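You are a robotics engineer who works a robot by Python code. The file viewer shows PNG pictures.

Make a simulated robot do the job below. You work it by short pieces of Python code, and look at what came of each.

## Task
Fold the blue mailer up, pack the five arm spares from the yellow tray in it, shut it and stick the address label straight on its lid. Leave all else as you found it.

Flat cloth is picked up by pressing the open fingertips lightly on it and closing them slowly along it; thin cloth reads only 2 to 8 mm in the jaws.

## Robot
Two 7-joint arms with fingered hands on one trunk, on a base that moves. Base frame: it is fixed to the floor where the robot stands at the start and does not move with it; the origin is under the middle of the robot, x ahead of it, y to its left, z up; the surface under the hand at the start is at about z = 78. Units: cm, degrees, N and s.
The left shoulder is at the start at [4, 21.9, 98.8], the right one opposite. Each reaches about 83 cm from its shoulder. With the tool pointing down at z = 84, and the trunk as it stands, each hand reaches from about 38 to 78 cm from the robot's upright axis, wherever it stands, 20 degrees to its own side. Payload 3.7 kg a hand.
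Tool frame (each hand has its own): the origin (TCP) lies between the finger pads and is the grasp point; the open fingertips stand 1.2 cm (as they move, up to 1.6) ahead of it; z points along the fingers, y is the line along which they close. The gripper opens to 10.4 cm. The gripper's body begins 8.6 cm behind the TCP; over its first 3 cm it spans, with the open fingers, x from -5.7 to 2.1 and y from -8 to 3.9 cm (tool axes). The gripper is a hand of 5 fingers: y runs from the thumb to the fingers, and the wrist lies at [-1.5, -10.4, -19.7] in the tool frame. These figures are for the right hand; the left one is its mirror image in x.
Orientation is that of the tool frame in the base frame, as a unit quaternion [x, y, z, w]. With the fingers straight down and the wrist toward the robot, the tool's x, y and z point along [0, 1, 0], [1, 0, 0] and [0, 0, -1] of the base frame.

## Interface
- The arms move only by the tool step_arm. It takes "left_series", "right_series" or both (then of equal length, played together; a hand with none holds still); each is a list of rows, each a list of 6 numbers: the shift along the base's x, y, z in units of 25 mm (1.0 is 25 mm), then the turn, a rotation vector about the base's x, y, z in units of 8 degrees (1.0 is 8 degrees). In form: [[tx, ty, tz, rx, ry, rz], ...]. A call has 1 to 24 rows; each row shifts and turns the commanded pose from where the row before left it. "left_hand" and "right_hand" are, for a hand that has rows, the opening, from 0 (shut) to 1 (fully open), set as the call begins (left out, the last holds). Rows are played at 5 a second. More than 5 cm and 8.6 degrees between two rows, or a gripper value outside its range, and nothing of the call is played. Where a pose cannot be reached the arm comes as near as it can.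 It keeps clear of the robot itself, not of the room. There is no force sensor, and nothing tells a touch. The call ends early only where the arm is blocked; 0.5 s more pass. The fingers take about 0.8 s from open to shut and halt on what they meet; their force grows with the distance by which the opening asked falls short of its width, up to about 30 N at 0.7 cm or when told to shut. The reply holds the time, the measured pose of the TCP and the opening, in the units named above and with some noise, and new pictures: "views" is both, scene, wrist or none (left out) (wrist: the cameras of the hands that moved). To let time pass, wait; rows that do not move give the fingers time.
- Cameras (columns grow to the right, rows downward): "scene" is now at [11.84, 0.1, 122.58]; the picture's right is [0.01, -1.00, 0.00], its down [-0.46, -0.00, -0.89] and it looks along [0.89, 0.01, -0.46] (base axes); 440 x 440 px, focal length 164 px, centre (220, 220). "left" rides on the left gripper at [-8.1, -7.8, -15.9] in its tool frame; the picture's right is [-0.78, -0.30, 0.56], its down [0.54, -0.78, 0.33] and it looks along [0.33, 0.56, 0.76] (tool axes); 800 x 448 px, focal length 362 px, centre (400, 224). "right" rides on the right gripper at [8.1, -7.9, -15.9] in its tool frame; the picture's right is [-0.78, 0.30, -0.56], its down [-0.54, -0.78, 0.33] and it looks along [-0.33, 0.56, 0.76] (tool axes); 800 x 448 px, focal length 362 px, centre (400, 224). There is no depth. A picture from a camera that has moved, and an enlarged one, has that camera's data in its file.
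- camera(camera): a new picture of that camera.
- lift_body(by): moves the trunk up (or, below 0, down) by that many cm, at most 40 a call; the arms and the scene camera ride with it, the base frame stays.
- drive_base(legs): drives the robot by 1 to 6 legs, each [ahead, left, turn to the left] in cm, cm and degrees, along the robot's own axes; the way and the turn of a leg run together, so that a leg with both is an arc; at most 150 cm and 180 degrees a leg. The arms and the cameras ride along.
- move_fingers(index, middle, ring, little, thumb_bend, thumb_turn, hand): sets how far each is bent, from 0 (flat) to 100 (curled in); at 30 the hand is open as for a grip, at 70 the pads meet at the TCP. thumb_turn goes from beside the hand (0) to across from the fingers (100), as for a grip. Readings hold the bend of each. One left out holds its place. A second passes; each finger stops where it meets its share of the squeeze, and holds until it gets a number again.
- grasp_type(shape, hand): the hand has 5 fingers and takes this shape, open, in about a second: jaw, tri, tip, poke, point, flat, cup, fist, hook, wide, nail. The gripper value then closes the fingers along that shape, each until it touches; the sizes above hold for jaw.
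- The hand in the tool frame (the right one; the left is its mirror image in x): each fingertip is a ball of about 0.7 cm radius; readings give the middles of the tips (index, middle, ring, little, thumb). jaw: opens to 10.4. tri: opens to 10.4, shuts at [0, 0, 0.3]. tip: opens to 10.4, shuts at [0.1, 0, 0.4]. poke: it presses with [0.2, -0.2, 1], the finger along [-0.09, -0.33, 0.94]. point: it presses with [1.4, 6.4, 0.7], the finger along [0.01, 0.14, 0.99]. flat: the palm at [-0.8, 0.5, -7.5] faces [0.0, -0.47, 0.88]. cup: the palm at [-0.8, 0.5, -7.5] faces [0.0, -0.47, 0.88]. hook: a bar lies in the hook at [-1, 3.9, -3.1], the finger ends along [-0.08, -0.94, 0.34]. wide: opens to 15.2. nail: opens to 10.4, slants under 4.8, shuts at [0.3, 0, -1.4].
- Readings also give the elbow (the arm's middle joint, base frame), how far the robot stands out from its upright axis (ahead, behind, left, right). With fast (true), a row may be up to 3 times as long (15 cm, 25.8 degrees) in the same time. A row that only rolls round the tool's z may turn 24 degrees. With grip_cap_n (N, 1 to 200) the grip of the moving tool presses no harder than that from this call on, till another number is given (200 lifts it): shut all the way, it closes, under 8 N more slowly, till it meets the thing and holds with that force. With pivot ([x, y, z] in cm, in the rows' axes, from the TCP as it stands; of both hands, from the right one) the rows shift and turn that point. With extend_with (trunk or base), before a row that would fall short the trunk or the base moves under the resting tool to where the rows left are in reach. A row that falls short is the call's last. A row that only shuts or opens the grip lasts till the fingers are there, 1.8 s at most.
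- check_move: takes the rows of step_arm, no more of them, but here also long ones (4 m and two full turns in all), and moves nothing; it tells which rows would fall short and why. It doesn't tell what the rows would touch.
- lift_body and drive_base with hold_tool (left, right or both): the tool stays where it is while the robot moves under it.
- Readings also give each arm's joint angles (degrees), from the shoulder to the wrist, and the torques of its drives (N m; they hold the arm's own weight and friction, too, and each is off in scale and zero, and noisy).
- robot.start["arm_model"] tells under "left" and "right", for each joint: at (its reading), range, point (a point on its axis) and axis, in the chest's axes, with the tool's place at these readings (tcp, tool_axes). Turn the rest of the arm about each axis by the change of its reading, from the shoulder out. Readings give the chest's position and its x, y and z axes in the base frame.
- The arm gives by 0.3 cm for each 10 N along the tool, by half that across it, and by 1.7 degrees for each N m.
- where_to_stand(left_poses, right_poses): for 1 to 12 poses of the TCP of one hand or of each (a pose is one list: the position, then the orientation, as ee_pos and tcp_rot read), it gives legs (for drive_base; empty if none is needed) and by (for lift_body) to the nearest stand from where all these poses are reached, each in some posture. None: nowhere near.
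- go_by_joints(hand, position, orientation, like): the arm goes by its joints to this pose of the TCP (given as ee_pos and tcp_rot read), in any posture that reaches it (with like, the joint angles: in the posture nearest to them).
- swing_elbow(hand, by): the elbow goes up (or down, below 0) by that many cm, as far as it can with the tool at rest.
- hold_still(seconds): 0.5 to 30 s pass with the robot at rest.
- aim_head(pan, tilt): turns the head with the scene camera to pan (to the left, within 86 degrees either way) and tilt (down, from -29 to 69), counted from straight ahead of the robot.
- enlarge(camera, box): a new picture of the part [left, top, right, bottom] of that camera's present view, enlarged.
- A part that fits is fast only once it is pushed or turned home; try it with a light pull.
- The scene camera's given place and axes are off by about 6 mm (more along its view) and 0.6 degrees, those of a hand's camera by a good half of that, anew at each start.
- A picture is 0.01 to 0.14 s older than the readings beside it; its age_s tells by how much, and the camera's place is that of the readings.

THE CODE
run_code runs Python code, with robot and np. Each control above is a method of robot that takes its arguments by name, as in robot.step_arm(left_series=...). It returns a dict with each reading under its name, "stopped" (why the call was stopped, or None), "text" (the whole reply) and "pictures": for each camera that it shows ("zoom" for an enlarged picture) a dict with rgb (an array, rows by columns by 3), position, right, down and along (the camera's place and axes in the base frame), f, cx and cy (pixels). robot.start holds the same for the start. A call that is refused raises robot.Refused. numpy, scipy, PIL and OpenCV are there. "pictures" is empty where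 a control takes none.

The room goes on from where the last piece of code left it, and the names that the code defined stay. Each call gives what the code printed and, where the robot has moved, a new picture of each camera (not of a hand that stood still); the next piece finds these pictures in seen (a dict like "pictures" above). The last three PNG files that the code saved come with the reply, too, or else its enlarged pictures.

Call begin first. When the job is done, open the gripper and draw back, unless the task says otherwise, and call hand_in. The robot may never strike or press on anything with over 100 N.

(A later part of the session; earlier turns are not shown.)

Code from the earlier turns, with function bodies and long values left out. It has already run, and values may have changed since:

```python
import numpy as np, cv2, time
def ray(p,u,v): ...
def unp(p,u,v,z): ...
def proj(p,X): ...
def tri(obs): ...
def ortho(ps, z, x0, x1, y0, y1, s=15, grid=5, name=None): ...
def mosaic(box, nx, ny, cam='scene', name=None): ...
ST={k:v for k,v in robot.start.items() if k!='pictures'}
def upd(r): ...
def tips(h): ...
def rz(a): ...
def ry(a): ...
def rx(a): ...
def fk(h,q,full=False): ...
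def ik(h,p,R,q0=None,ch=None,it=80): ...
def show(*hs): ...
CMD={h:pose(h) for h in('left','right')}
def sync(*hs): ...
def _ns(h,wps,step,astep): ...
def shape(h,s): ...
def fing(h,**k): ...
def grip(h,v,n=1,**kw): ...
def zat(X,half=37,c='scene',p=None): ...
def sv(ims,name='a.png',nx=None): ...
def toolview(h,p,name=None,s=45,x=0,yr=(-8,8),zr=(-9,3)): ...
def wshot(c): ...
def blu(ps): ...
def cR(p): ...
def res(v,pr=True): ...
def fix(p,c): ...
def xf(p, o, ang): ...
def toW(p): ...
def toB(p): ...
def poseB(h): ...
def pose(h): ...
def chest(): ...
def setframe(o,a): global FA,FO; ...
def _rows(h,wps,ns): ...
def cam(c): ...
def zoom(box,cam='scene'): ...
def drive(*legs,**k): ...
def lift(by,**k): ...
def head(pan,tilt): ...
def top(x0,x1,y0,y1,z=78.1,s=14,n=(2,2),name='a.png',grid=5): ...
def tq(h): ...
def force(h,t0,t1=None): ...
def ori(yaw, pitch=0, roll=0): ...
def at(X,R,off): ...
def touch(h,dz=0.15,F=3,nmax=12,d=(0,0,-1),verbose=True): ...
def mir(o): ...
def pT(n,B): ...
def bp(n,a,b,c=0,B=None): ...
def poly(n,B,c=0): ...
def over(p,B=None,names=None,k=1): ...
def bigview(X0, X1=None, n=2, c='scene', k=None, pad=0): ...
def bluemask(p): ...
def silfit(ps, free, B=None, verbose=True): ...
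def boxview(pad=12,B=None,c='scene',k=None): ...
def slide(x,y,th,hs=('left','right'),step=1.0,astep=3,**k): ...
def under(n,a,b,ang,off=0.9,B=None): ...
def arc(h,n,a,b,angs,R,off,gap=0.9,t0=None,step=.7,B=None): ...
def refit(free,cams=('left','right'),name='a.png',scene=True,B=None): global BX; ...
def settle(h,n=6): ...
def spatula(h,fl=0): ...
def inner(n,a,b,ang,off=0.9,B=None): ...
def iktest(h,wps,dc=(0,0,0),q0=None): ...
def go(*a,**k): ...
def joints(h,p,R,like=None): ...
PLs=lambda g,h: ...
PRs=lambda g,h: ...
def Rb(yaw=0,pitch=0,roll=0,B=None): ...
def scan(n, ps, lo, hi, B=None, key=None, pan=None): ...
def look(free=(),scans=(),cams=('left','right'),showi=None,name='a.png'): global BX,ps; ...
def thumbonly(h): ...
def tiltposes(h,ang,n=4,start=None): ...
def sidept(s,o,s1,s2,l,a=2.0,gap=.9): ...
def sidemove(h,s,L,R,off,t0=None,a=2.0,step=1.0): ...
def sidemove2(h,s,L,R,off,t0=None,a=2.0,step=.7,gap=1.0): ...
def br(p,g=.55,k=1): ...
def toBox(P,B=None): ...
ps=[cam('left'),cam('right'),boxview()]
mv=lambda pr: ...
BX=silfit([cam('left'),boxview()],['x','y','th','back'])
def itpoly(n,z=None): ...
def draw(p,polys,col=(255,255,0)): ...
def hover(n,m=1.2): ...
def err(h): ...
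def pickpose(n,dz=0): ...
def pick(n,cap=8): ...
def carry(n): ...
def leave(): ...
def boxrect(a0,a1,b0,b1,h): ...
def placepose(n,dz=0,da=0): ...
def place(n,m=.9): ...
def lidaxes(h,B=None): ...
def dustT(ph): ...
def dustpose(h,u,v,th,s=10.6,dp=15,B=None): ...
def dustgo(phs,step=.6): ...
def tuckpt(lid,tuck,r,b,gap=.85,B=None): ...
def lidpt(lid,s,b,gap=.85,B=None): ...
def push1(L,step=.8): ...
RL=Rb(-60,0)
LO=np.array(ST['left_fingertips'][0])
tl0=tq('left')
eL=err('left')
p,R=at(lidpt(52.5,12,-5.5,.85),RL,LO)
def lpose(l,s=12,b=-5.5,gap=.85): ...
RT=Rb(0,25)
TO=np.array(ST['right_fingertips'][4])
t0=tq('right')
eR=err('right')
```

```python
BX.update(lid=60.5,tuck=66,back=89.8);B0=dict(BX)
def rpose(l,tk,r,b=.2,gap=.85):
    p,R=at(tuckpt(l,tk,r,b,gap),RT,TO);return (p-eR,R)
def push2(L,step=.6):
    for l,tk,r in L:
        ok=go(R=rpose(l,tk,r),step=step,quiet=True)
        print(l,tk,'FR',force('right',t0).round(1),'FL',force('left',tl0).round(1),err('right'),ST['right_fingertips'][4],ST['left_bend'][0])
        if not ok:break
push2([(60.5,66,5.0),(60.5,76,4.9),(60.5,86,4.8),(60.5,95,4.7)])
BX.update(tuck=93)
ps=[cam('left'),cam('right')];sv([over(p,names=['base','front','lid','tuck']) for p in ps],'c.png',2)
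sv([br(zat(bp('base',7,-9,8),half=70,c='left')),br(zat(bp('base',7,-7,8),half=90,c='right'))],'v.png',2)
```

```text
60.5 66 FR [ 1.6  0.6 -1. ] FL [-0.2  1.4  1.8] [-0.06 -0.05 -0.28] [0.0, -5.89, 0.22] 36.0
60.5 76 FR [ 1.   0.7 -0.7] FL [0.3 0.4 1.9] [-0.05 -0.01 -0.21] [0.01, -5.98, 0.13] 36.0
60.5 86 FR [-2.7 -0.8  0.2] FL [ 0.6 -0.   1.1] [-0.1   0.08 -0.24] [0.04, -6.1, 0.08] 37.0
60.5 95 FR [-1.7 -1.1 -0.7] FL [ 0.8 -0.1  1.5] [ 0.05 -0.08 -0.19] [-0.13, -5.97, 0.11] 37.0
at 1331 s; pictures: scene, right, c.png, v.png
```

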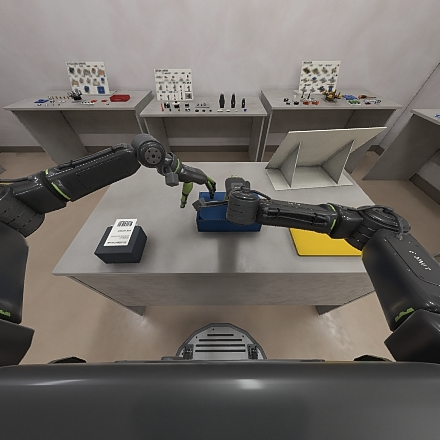

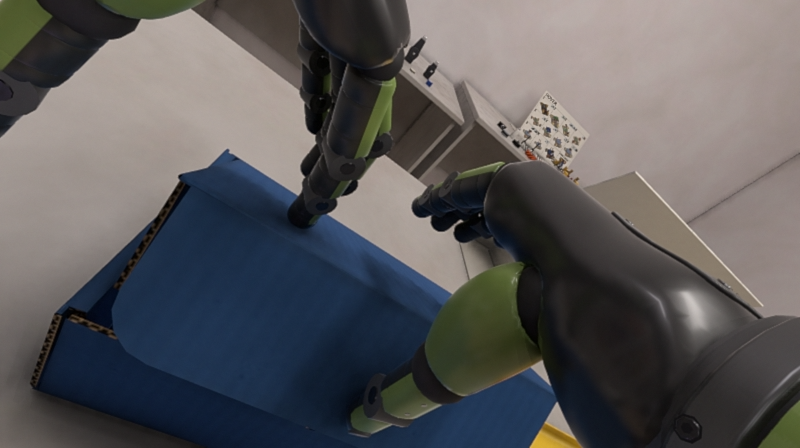

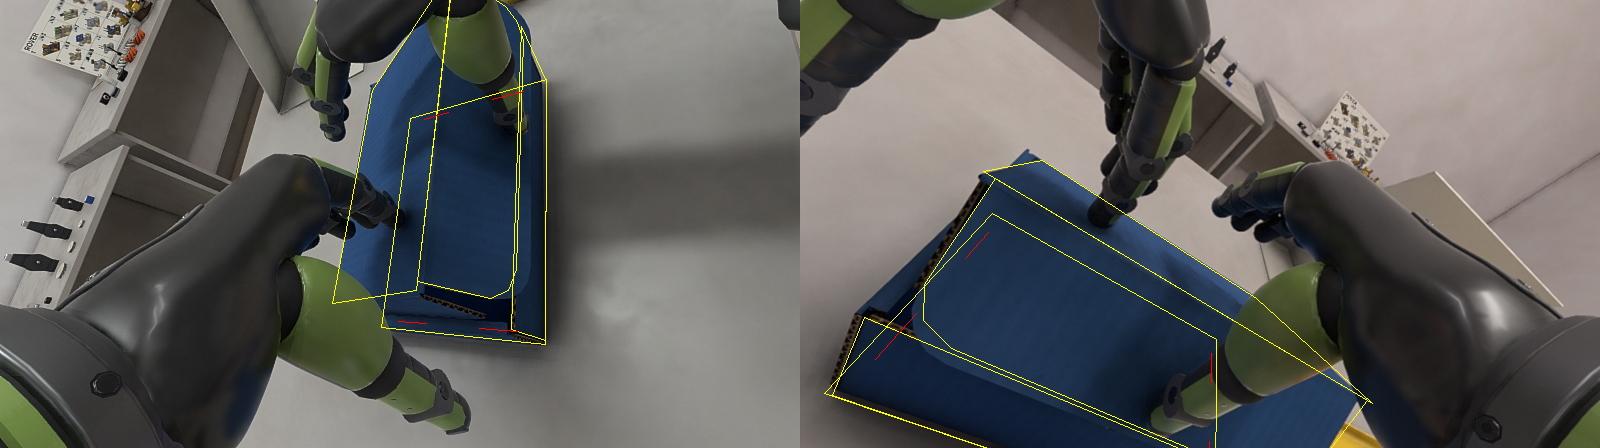

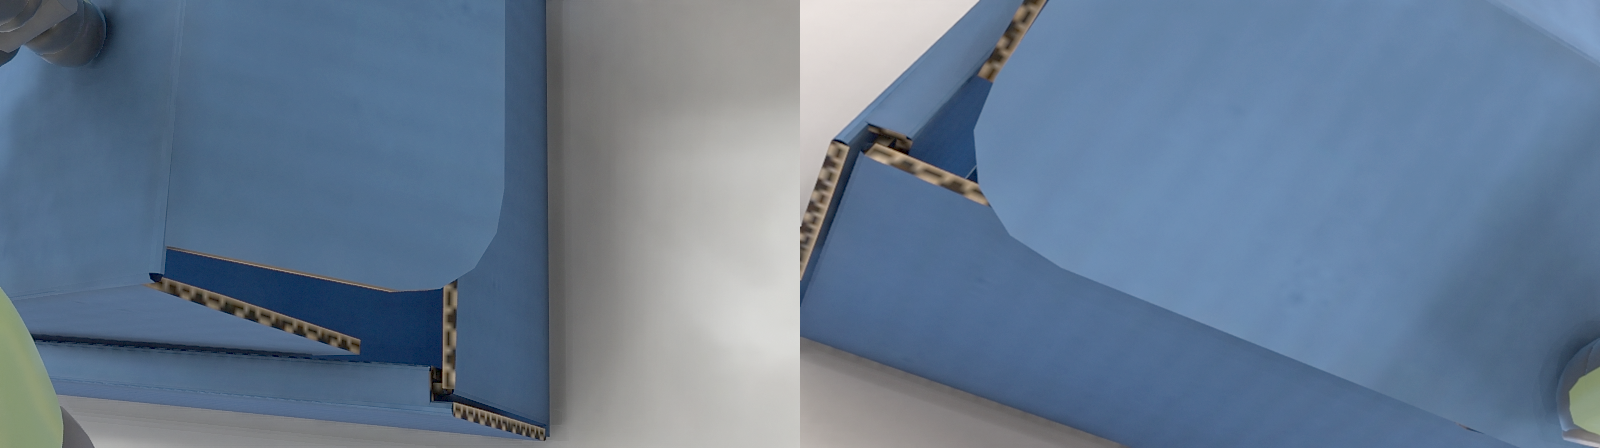

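```python
zl=zat(bp('base',7,-9,8),half=70,c='left');zr=zat(bp('base',7,-7,8),half=90,c='right')
for a,b in[((503,190),(263,269)),((497,233),(210,235)),((455,388),(65,152))]:
    X,e=tri([(zl,*a),(zr,*b)]);print(toBox(X).round(2),e)
for tk in(80,85,90):print(tk,toBox(bp('tuck',-37.3,-8.7,-.15,dict(B0,tuck=tk))).round(2))
print(toBox(bp('front',15.25,-12.05,-.15)),toBox(tips('right')[4]))
```

```text
[ 9.22 -8.55  9.08] [0.1, 0.1]
[ 9.22 -9.42  9.41] [0.1, 0.1]
[  7.91 -11.98   7.46] [0.11, 0.11]
80 [ 9.86 -8.7   9.93]
85 [ 9.4  -8.7   9.57]
90 [ 8.92 -8.7   9.25]
[  7.91 -12.05   7.3 ] [ 8.41  0.34 11.11]
at 1331 s; pictures: 1809_zoom.png, 1811_zoom.png
```

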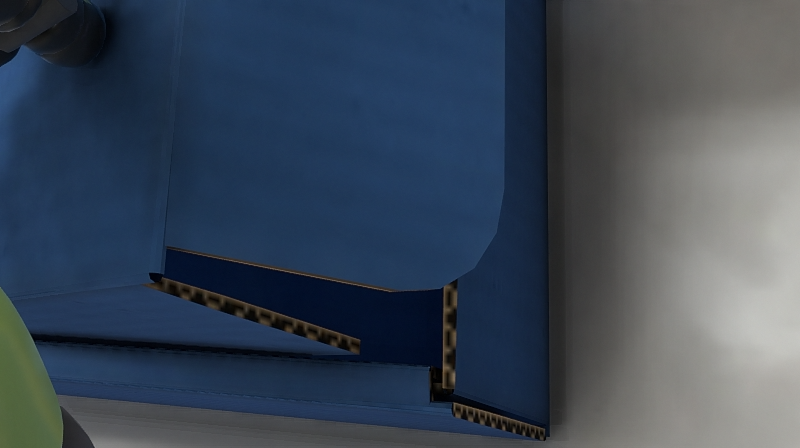

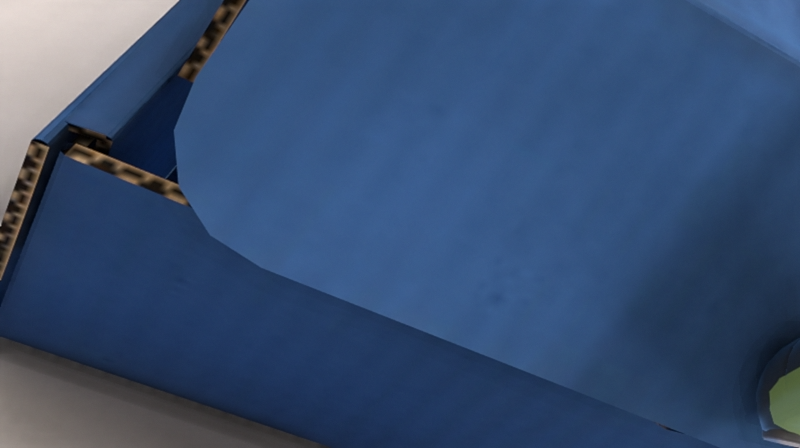

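```python
push2([(60,104,4.6),(59.5,113,4.55)])
zl=zat(bp('base',7,-9,8),half=50,c='left');zr=zat(bp('base',7,-8.5,8),half=60,c='right')
sv([br(zl),br(zr)],'v.png',2)
```

```text
60 104 FR [-2.4 -1.4 -0.7] FL [2.  0.3 1.3] [-0.26 -0.02 -0.24] [-0.01, -5.94, 0.06] 37.0
59.5 113 FR [-2.9 -1.1 -0.8] FL [0.6 1.6 1.9] [-0.02  0.   -0.18] [-0.01, -5.96, 0.05] 36.0
at 1335 s; pictures: scene, right, v.png
```

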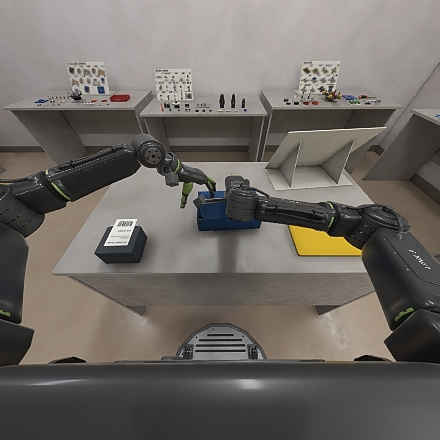

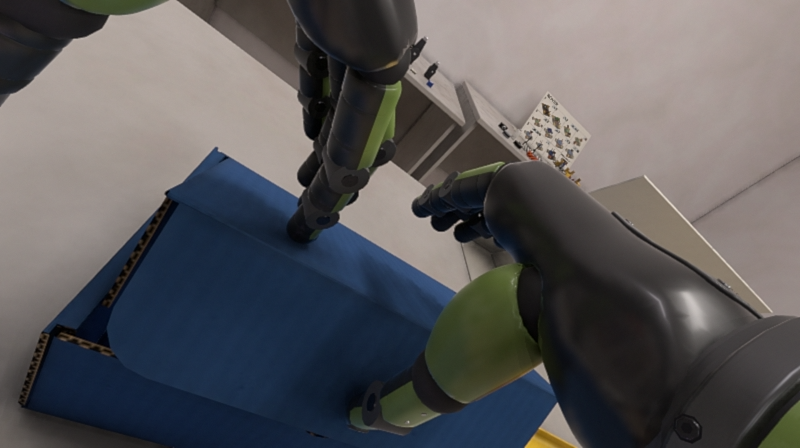

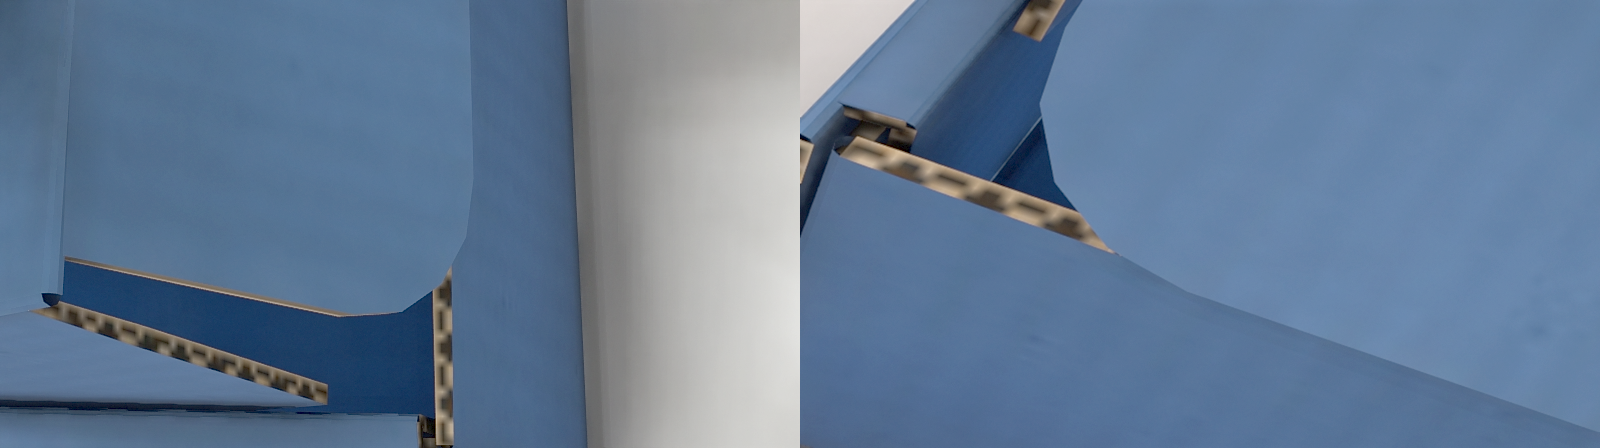

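```python
for n,a,b in[('tuck edge',(473,183),(387,290)),('tuck v2',(466,236),(316,253)),('tuck v3',(402,312),(255,183)),('tuck v4',(342,317),(240,102))]:
    X,e=tri([(zl,*a),(zr,*b)]);print(n,toBox(X).round(2),e)
pl,pr=cam('left'),cam('right')
sv([over(p,B=dict(B0,tuck=103),names=['base','front','lid','tuck']) for p in(pl,pr)],'c.png',2)
print(toBox(tips('right')[4]),toBox(tips('left')[0]))
BX['tuck']=98
print(silfit([pl,pr],['x','y','th','lid','tuck']))
```

```text
tuck edge [ 7.95 -8.34  8.27] [0.18, 0.18]
tuck v2 [ 7.88 -9.09  8.28] [0.18, 0.18]
tuck v3 [  6.64 -10.01   6.91] [0.04, 0.04]
tuck v4 [  6.47 -10.43   8.29] [0.14, 0.14]
[ 7.08  0.16 10.94] [ 2.23 -6.35 13.94]
{'x': 25.48, 'y': -3.57, 'th': -177.27, 'lid': 62.08, 'tuck': 95.04}
{'x': 25.48, 'y': -3.57, 'th': -177.27, 'z': 78.15, 'tuck': 95.04, 'front': 91.5, 'back': 89.8, 'lid': 62.08, 'feP': 90, 'beP': 90, 'outP': 90, 'strP': 90, 'innP': 90, 'feM': 90, 'beM': 90, 'outM': 90, 'strM': 90, 'innM': 90, 'dustP': 90.5, 'dustM': 87.5}
at 1338 s; pictures: c.png
```

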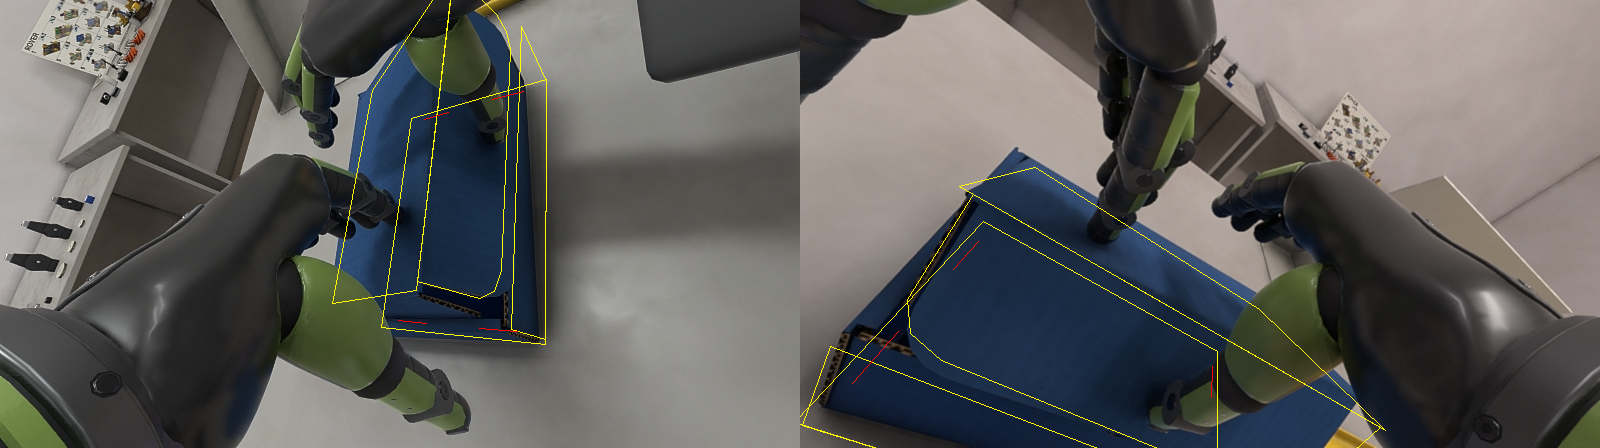

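```python
BX.update(x=25.48,y=-3.57,th=-177.27,lid=62,tuck=95)
look(free=('x','y','th','lid','tuck'),name='c.png',showi=[0,1]);B0=dict(BX)
go(L=(CMD['left'][0]+[.5,0,2],None),step=.8,quiet=True);print('FR',force('right',t0),ST['left_bend'])
RL=Rb(-62,18);LO=np.array(ST['left_fingertips'][0])
W=[at(lidpt(62,7,-5.5,4),Rb(-62,9),LO),at(lidpt(62,3.2,-4.6,2.0),RL,LO)]
iktest('left',W)
go(L=W,step=1.0,astep=4);print([toBox(t).round(1) for t in tips('left')])
look(free=('x','y','th','lid','tuck'),name='c.png',showi=[0,1]);sv([ps[2]],'v.png',1)
```

```text
{'x': 25.59, 'y': -3.57, 'th': -177.35, 'lid': 62.38, 'tuck': 92.28}
FR [-0.75 -0.46 -0.71] [31.0, 30.0, 30.0, 31.0, 30.0, 97.0]
  e 0.00 [ 82  33 -77  76  97 -53 -22] elb [ -2.  37. 107.] wr [ 21.  20. 110.]
  e 0.00 [ 73  31 -73  70 102 -43 -35] elb [ -3.  37. 102.] wr [ 22.  21. 103.]
left at [28.87  6.28 87.28] err [-0.18 -0.19  0.01] aerr [ 0.2 -0.3  0.1] w 10.3
[array([-5.9, -4.4, 10.6]), array([-7.4, -5.1, 10.6]), array([-8.9, -6. , 11.1]), array([-9.8, -7.4, 12.5]), array([ -1.1, -14.6,   7.1])]
{'x': 25.74, 'y': -3.44, 'th': -177.24, 'lid': 62.21, 'tuck': 88.77}
at 1352 s; pictures: scene, left, c.png, v.png
```

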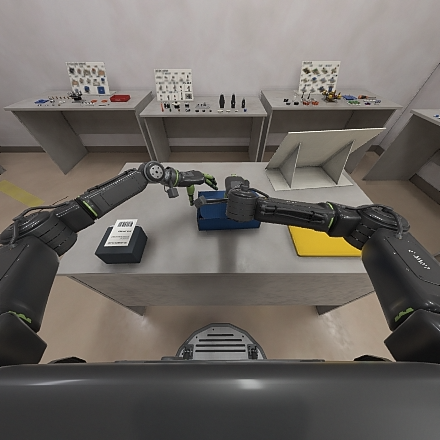

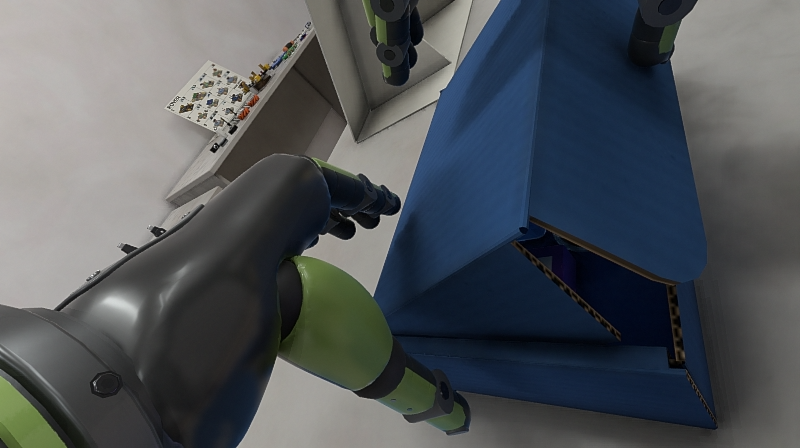

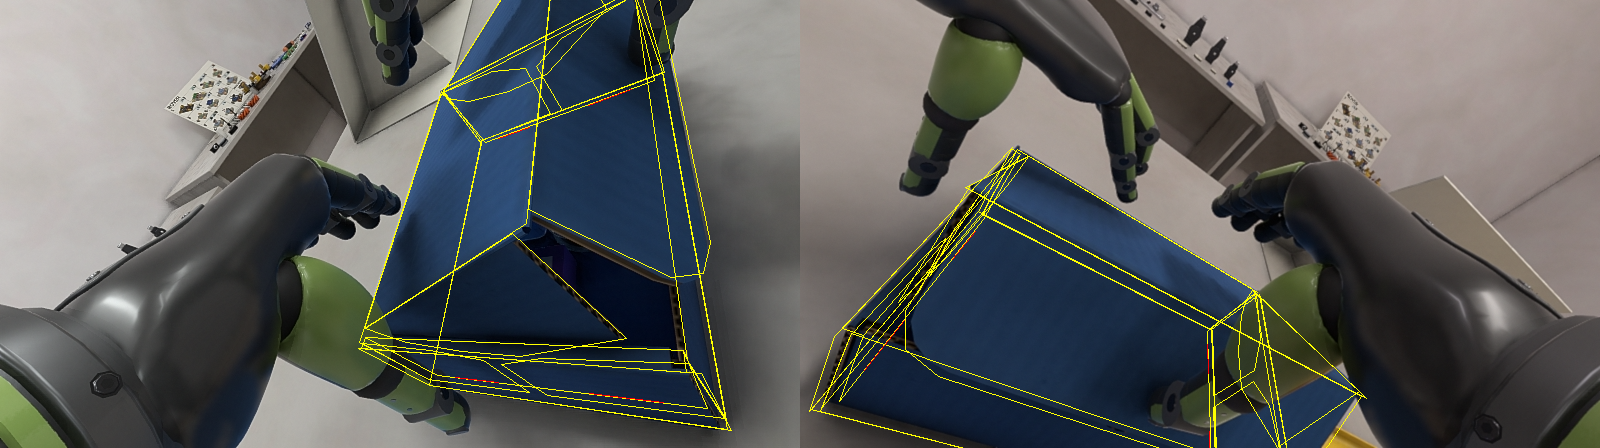

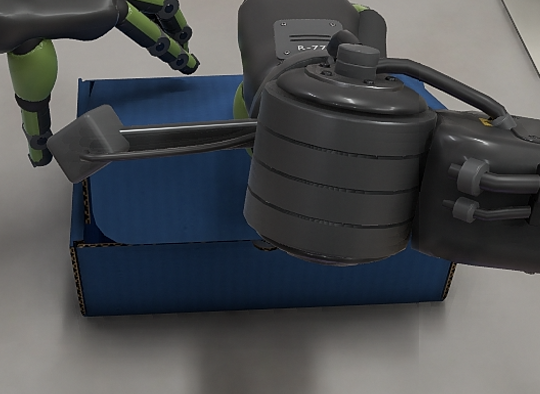

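```python
B0=dict(BX)
go(L=at(lidpt(62.2,2.4,-4.4,1.15),RL,LO),step=.6,quiet=True)
tl0=touch('left',dz=.15,F=7,nmax=8)
print(ST['left_bend'],[toBox(t).round(2) for t in tips('left')[[0,1,4]]])
look(free=('x','y','th','lid','tuck'),name='c.png',showi=[0,1])
```

```text
[29.49  6.43 85.98] [-0.2   0.01  0.02] tipz [87.46 83.95] F [0.02 0.17 0.8 ]
[29.49  6.43 85.83] [-0.31  0.1   0.06] tipz [87.55 83.83] F [-0.22  1.    0.77]
[29.49  6.43 85.68] [-0.2   0.06  0.08] tipz [87.46 83.69] F [ 0.73 -0.25  1.13]
[29.49  6.43 85.53] [-0.17  0.08  0.18] tipz [87.34 83.63] F [-0.89  0.69  4.33]
[29.49  6.43 85.38] [-0.15 -0.22  0.42] tipz [87.3  83.69] F [ 2.95 -2.15  5.23]
[29.49  6.43 85.23] [-0.09 -0.23  0.58] tipz [87.3  83.67] F [ 2.2  -0.93  7.6 ]
[33.0, 30.0, 30.0, 31.0, 30.0, 97.0] [array([-6.11, -4.4 ,  9.15]), array([-7.76, -4.93,  9.23]), array([ -1.47, -14.35,   5.52])]
{'x': 25.87, 'y': -3.44, 'th': -177.3, 'lid': 63.11, 'tuck': 87.37}
at 1367 s; pictures: scene, left, c.png
```

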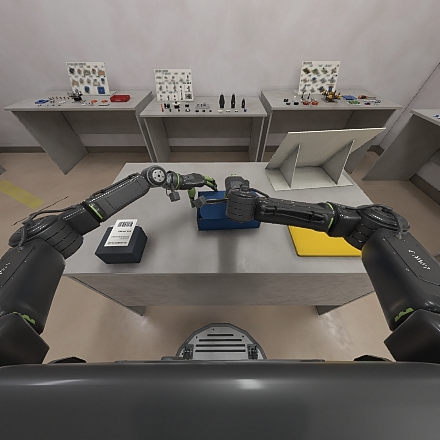

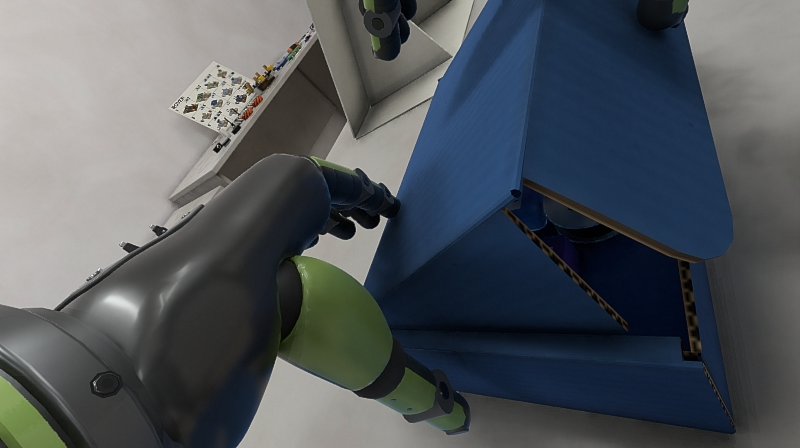

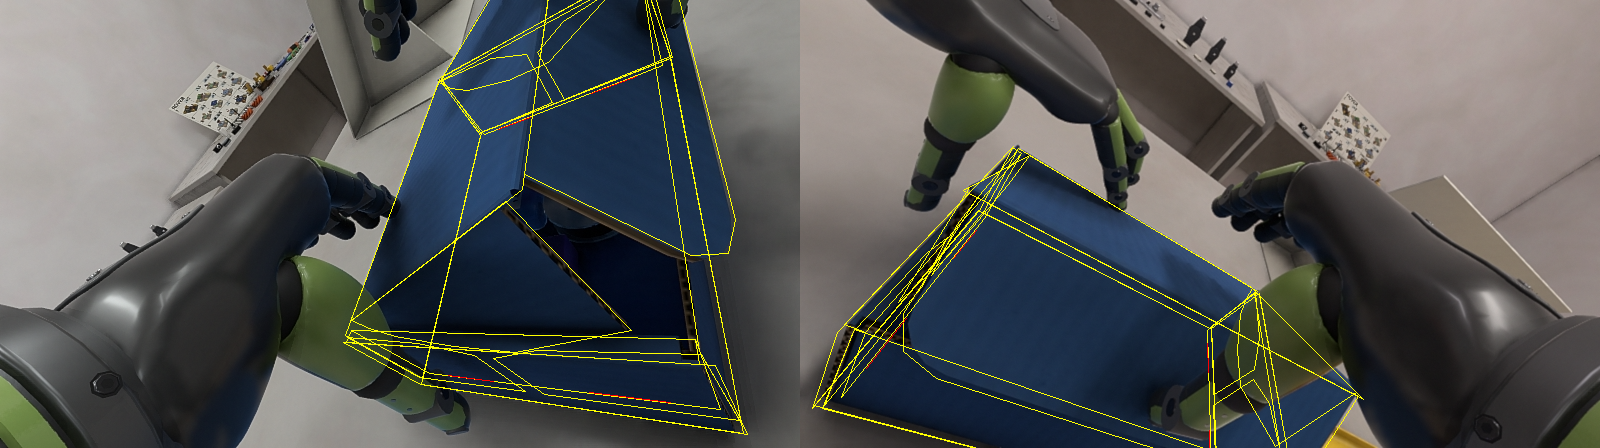

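```python
adir=bp('base',1,0)-bp('base',0,0)
for d in[(-.55,.05),(-.55,.05),(-.5,.1)]:
    go(R=(CMD['right'][0]+adir*d[0]+[0,0,d[1]],None),step=.4,quiet=True)
    print(force('right',t0).round(1),force('left',tl0).round(1),toBox(tips('right')[4]).round(2))
zl=zat(bp('base',7.3,-9,8),half=70,c='left');zr=zat(bp('base',7.3,-8.5,8),half=60,c='right')
sv([br(zl),br(zr)],'v.png',2)
```

```text
[-2.2 -0.1 -2. ] [ 3.4 -2.   7.1] [ 8.16 -0.15 11.  ]
[-4.3 -0.5 -1. ] [ 4.4 -2.3  7.1] [ 7.44 -0.17 11.22]
[-3.8 -0.5 -2.5] [ 3.7 -2.   7.5] [ 7.08 -0.12 11.09]
at 1374 s; pictures: scene, right, v.png
```

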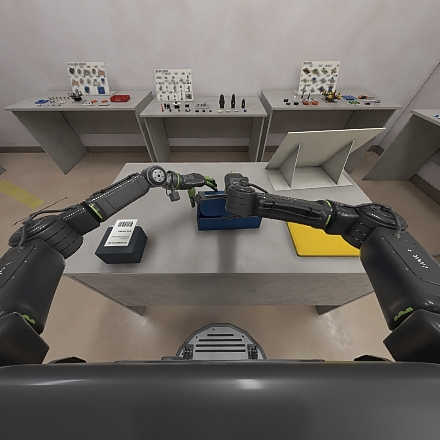

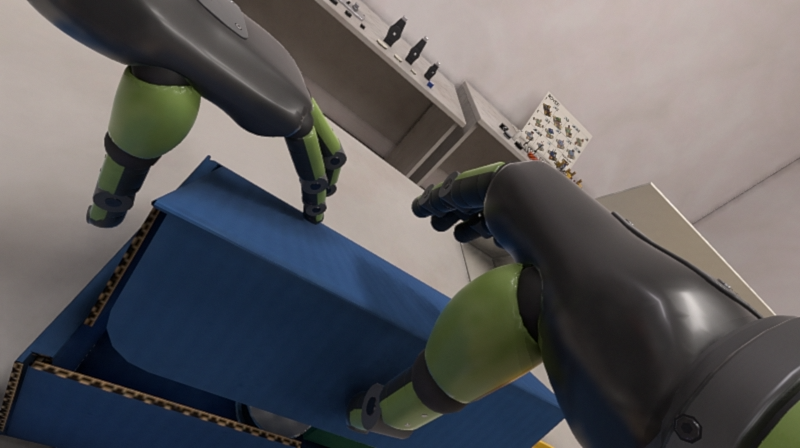

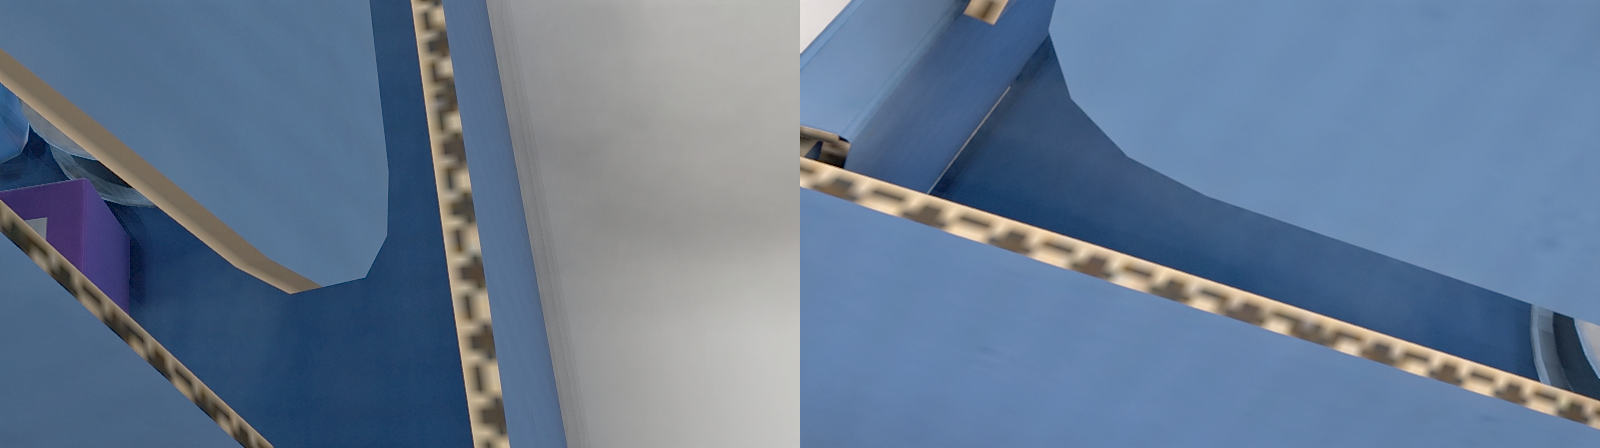

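```python
for d in[(.1,-.8),(.25,-.7),(.3,-.7),(.15,-.5)]:
    go(R=(CMD['right'][0]+adir*d[0]+[0,0,d[1]],None),L=(CMD['left'][0]+[0,0,-.1],None),step=.5,quiet=True)
    print(force('right',t0).round(1),force('left',tl0).round(1),toBox(tips('right')[4]).round(2))
sv([br(cam('left')),br(cam('right'))],'v.png',2)
```

```text
[-2.4 -0.  -1.4] [ 2.7 -1.   8.2] [ 6.9  -0.01 10.42]
[-1.9 -0.  -1.9] [ 2.2 -1.3  8.3] [ 7.28 -0.12  9.73]
[-0.3  0.6 -1.5] [ 1.9 -1.6  7.5] [ 7.63 -0.2   8.96]
[ 0.3 -0.1 -2.4] [ 1.6 -2.6  7.6] [ 7.67 -0.15  8.31]
at 1381 s; pictures: scene, right, left, v.png
```

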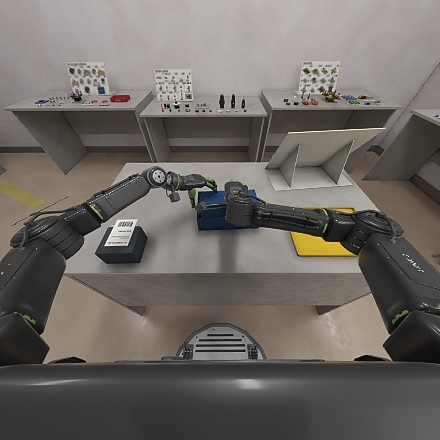

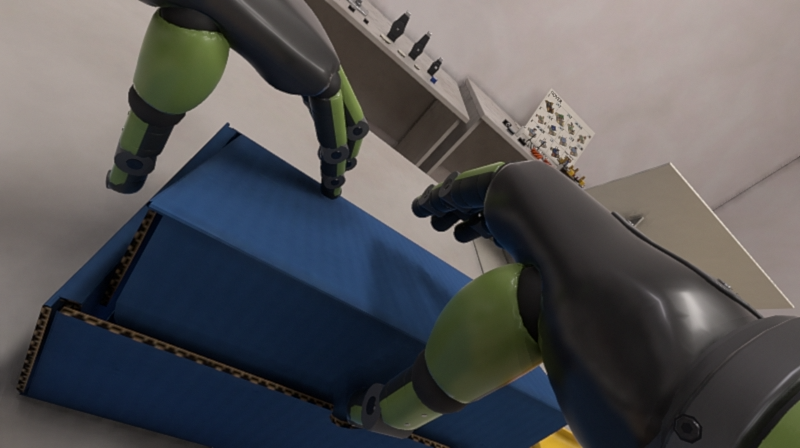

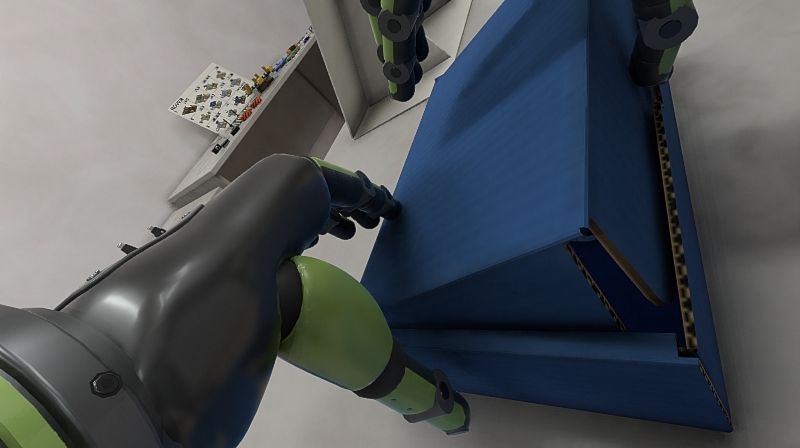

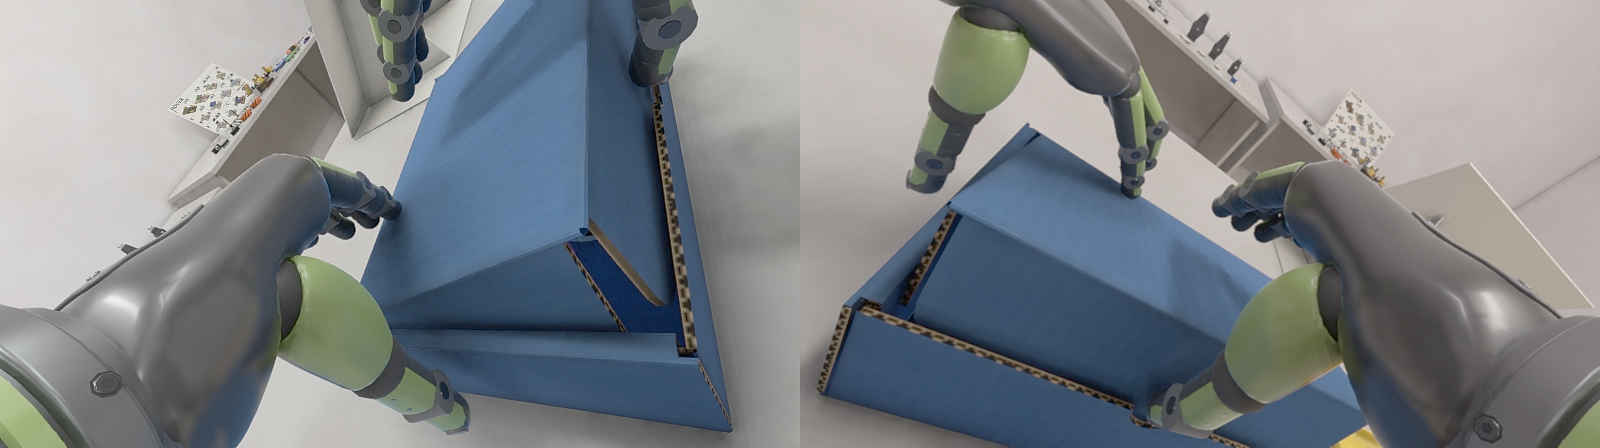

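```python
BX.update(lid=72,tuck=103)
look(free=('x','y','th','lid'),name='c.png',showi=[0,1]);B0=dict(BX)
go(R=(CMD['right'][0]-adir*.25,None),step=.4,quiet=True)
l=BX['lid'];RL2=Rb(-62,12)
go(L=[(CMD['left'][0]+[0,0,1.8],None),at(lidpt(l,11.5,-5.2,2.2),RL2,LO)],step=1.5,astep=5,quiet=True)
RL=RL2;eL=err('left');tl0=tq('left')
look(free=('x','y','th','lid'),name='c.png',showi=[0,1])
```

```text
{'x': 25.9, 'y': -3.45, 'th': -177.38, 'lid': 70.18}
{'x': 26.42, 'y': -3.28, 'th': -176.8, 'lid': 66.49}
at 1394 s; pictures: scene, right, left, c.png
```

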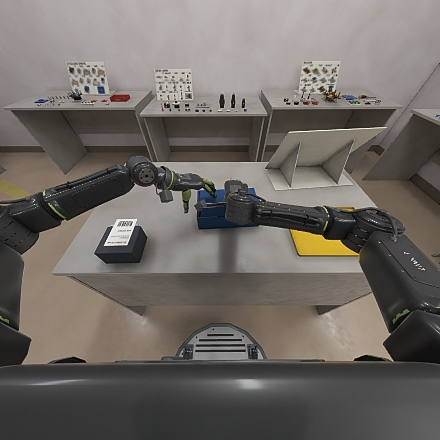

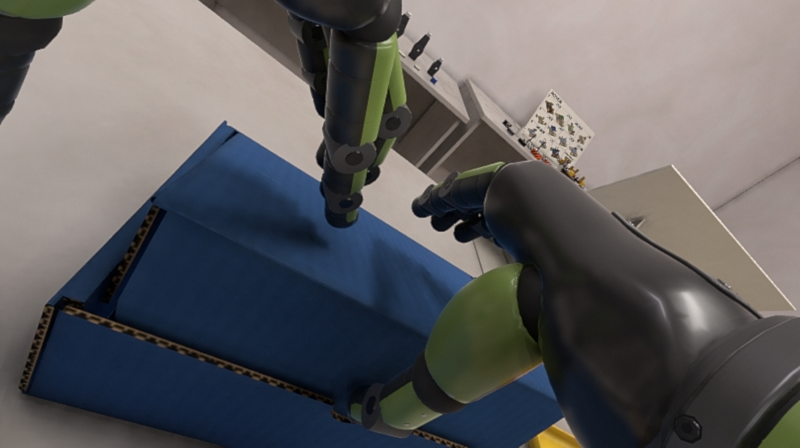

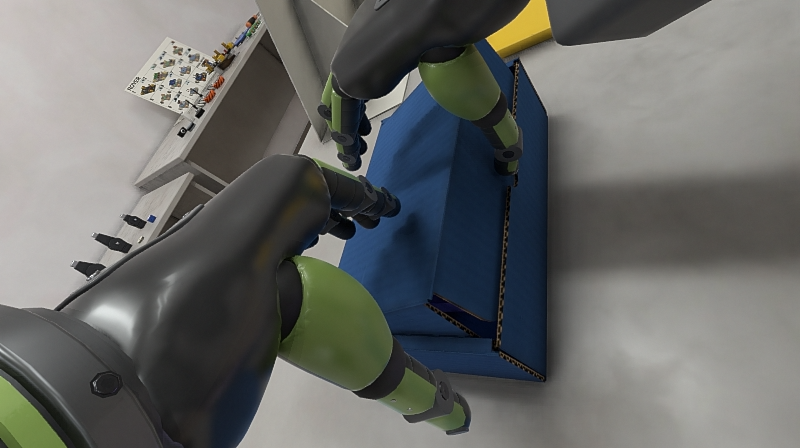

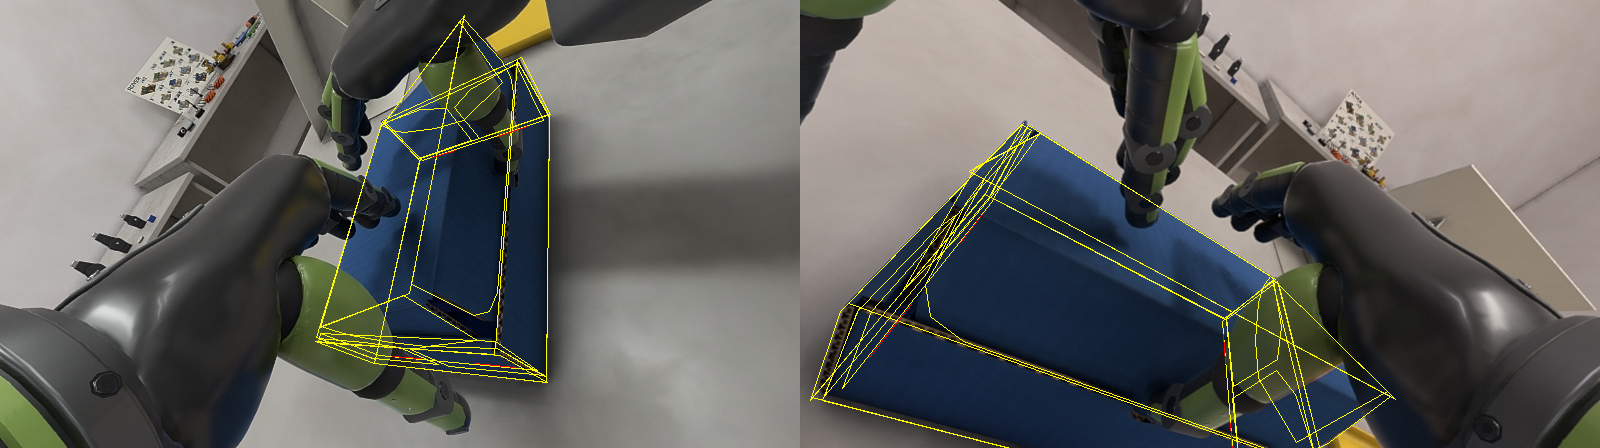

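```python
BX.update(lid=72);B0=dict(BX)
go(L=lpose(72.5,11.8,-5.2),step=.5,quiet=True);print(force('left',tl0),ST['left_bend'][:3])
go(R=(CMD['right'][0]+adir*1.2+[0,0,.3],None),step=.5,quiet=True);print(force('left',tl0))
for l in(76,80,84):
    go(L=lpose(l,11.8,-5.2),step=.5,quiet=True);print(l,force('left',tl0).round(1),ST['left_bend'][:3],err('left'))
go(R=(CMD['right'][0]+adir*2+[0,0,2],None),step=1,quiet=True)
sv([br(cam('left')),br(cam('right'))],'v.png',2)
```

```text
[ 0.53 -0.56  2.31] [30.0, 30.0, 30.0]
[ 0.78 -0.5  -0.25]
76 [ 1.4 -0.3  1.4] [30.0, 30.0, 30.0] [-0.12 -0.11  0.15]
80 [ 1.1 -1.2  1.5] [30.0, 30.0, 30.0] [-0.24 -0.04  0.08]
84 [ 1.8 -1.5  2. ] [30.0, 30.0, 30.0] [-0.07  0.01  0.17]
at 1404 s; pictures: scene, right, left, v.png
```

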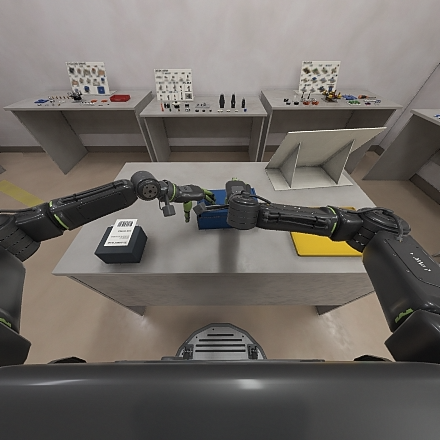

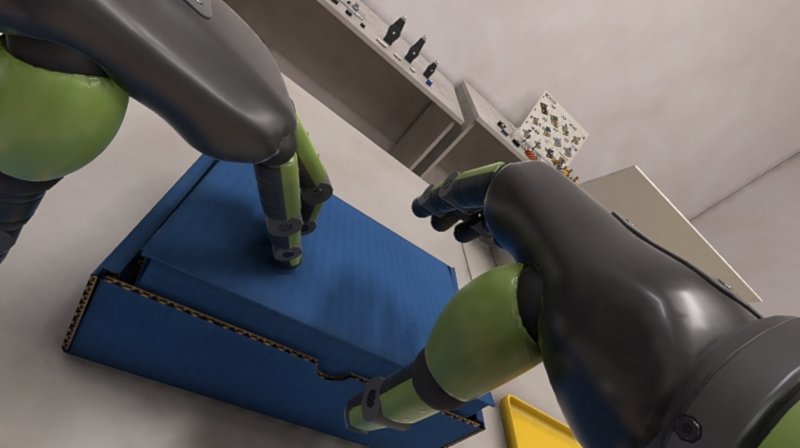

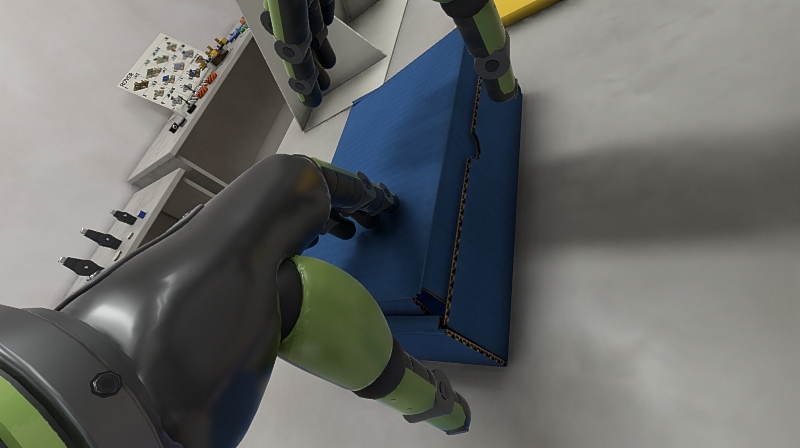

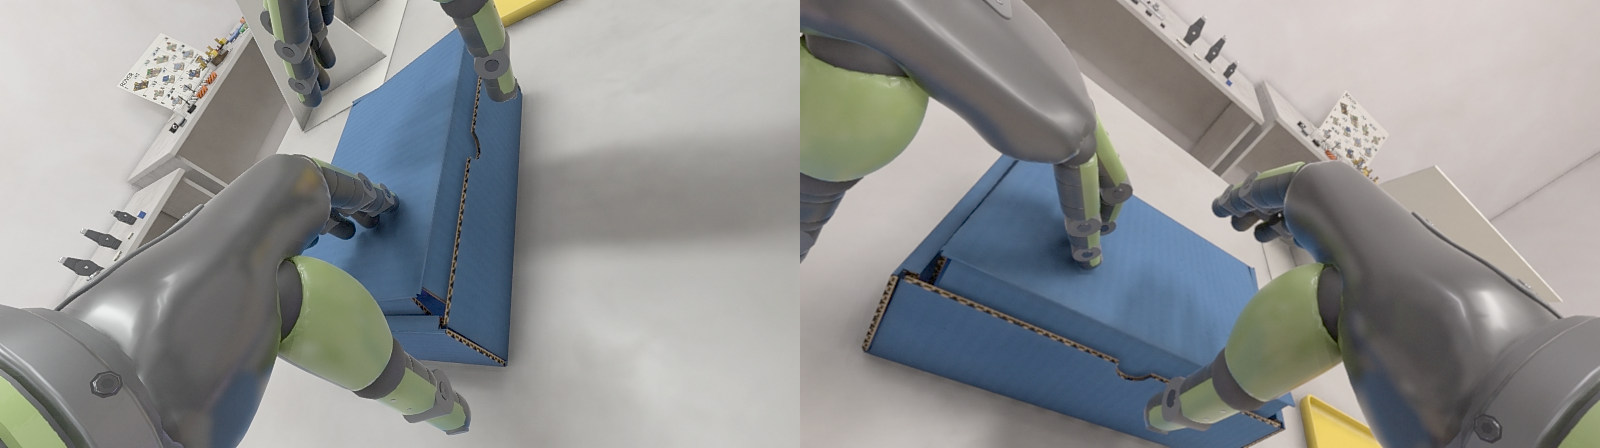

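```python
go(L=lpose(88,12,-5.2),step=.5,quiet=True);print(force('left',tl0))
for i in range(9):
    go(L=(CMD['left'][0]+[0,0,-.17],None),step=.4,quiet=True);f=force('left',tl0)
    print(f.round(1),[toBox(t).round(2) for t in tips('left')[:2]])
    if f[2]>7:break
upd(robot.hold_still(seconds=30))
sv([br(cam('left')),br(cam('right'))],'v.png',2)
```

```text
[ 2.62 -2.42  1.81]
[ 1.2 -1.4  1.7] [array([ 4.58, -6.18,  8.22]), array([ 2.57, -5.88,  8.55])]
[ 0.7 -0.3  0.5] [array([ 4.62, -5.98,  8.12]), array([ 2.73, -5.93,  8.41])]
[ 0.3 -0.2  1.9] [array([ 4.59, -5.57,  8.04]), array([ 2.69, -5.79,  8.22])]
[ 1.6 -2.2  1.5] [array([ 4.79, -5.76,  7.86]), array([ 2.81, -5.68,  8.18])]
[ 1.6 -1.5  1.3] [array([ 4.57, -6.22,  7.64]), array([ 2.66, -5.95,  7.96])]
[ 0.5 -0.   3.1] [array([ 4.65, -6.11,  7.71]), array([ 2.68, -6.  ,  7.97])]
[-0.1  0.4  3.7] [array([ 4.32, -5.26,  7.98]), array([ 2.67, -5.92,  7.95])]
[0.1 0.8 5.4] [array([ 4.18, -5.26,  7.9 ]), array([ 2.63, -5.93,  7.84])]
[ 0.2 -0.4  6.3] [array([ 4.14, -5.12,  7.89]), array([ 2.52, -5.69,  7.81])]
at 1449 s; pictures: scene, left, v.png
```

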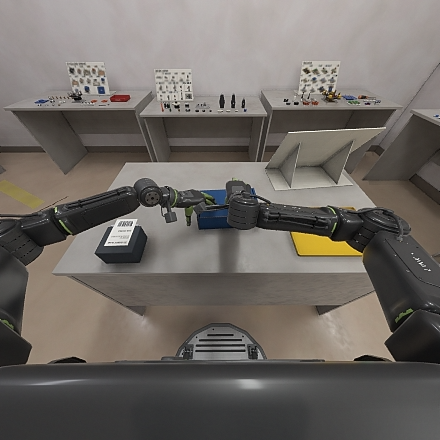

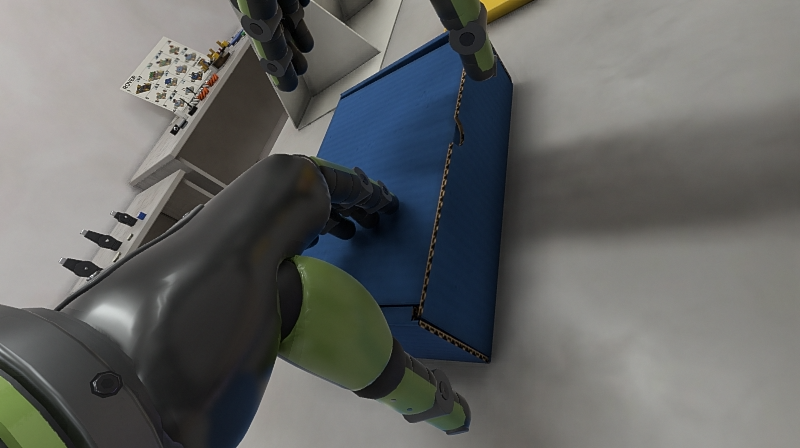

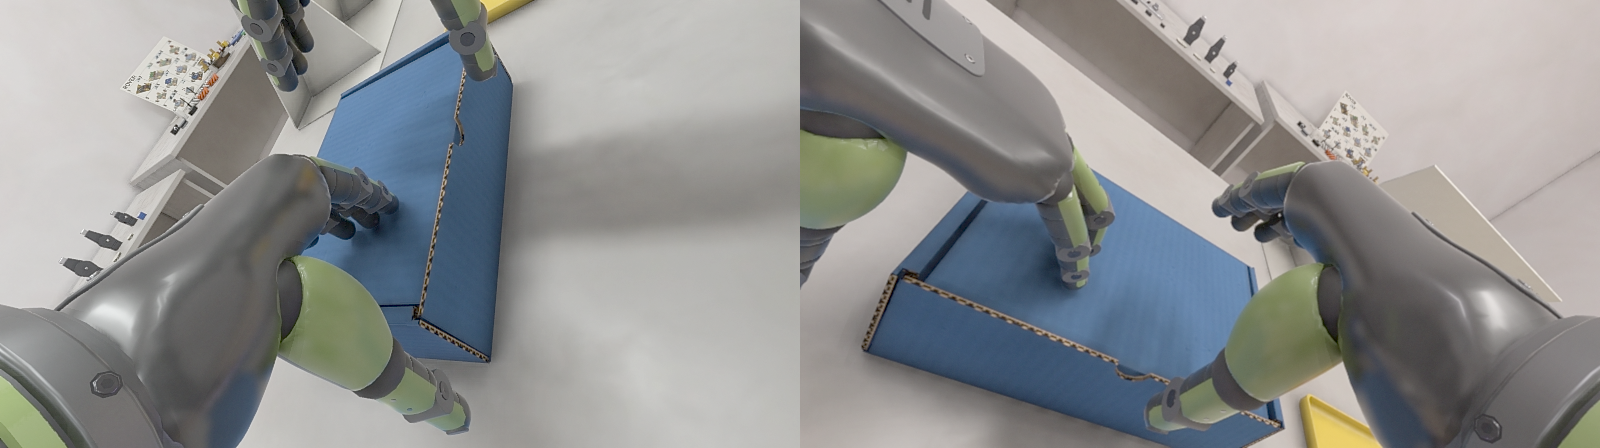

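```python
go(L=[(CMD['left'][0]+[0,0,.6],None),(CMD['left'][0]+[0,0,1.2],None),(CMD['left'][0]+[0,0,4],None)],step=.4,quiet=True)
a1=zat(bp('base',7,-9,7.3),half=50,c='right')
upd(robot.hold_still(seconds=15))
a2=zat(bp('base',7,-9,7.3),half=50,c='right')
sv([br(a1),br(a2)],'v.png',2)
```

```text
at 1471 s; pictures: scene, left, v.png
```

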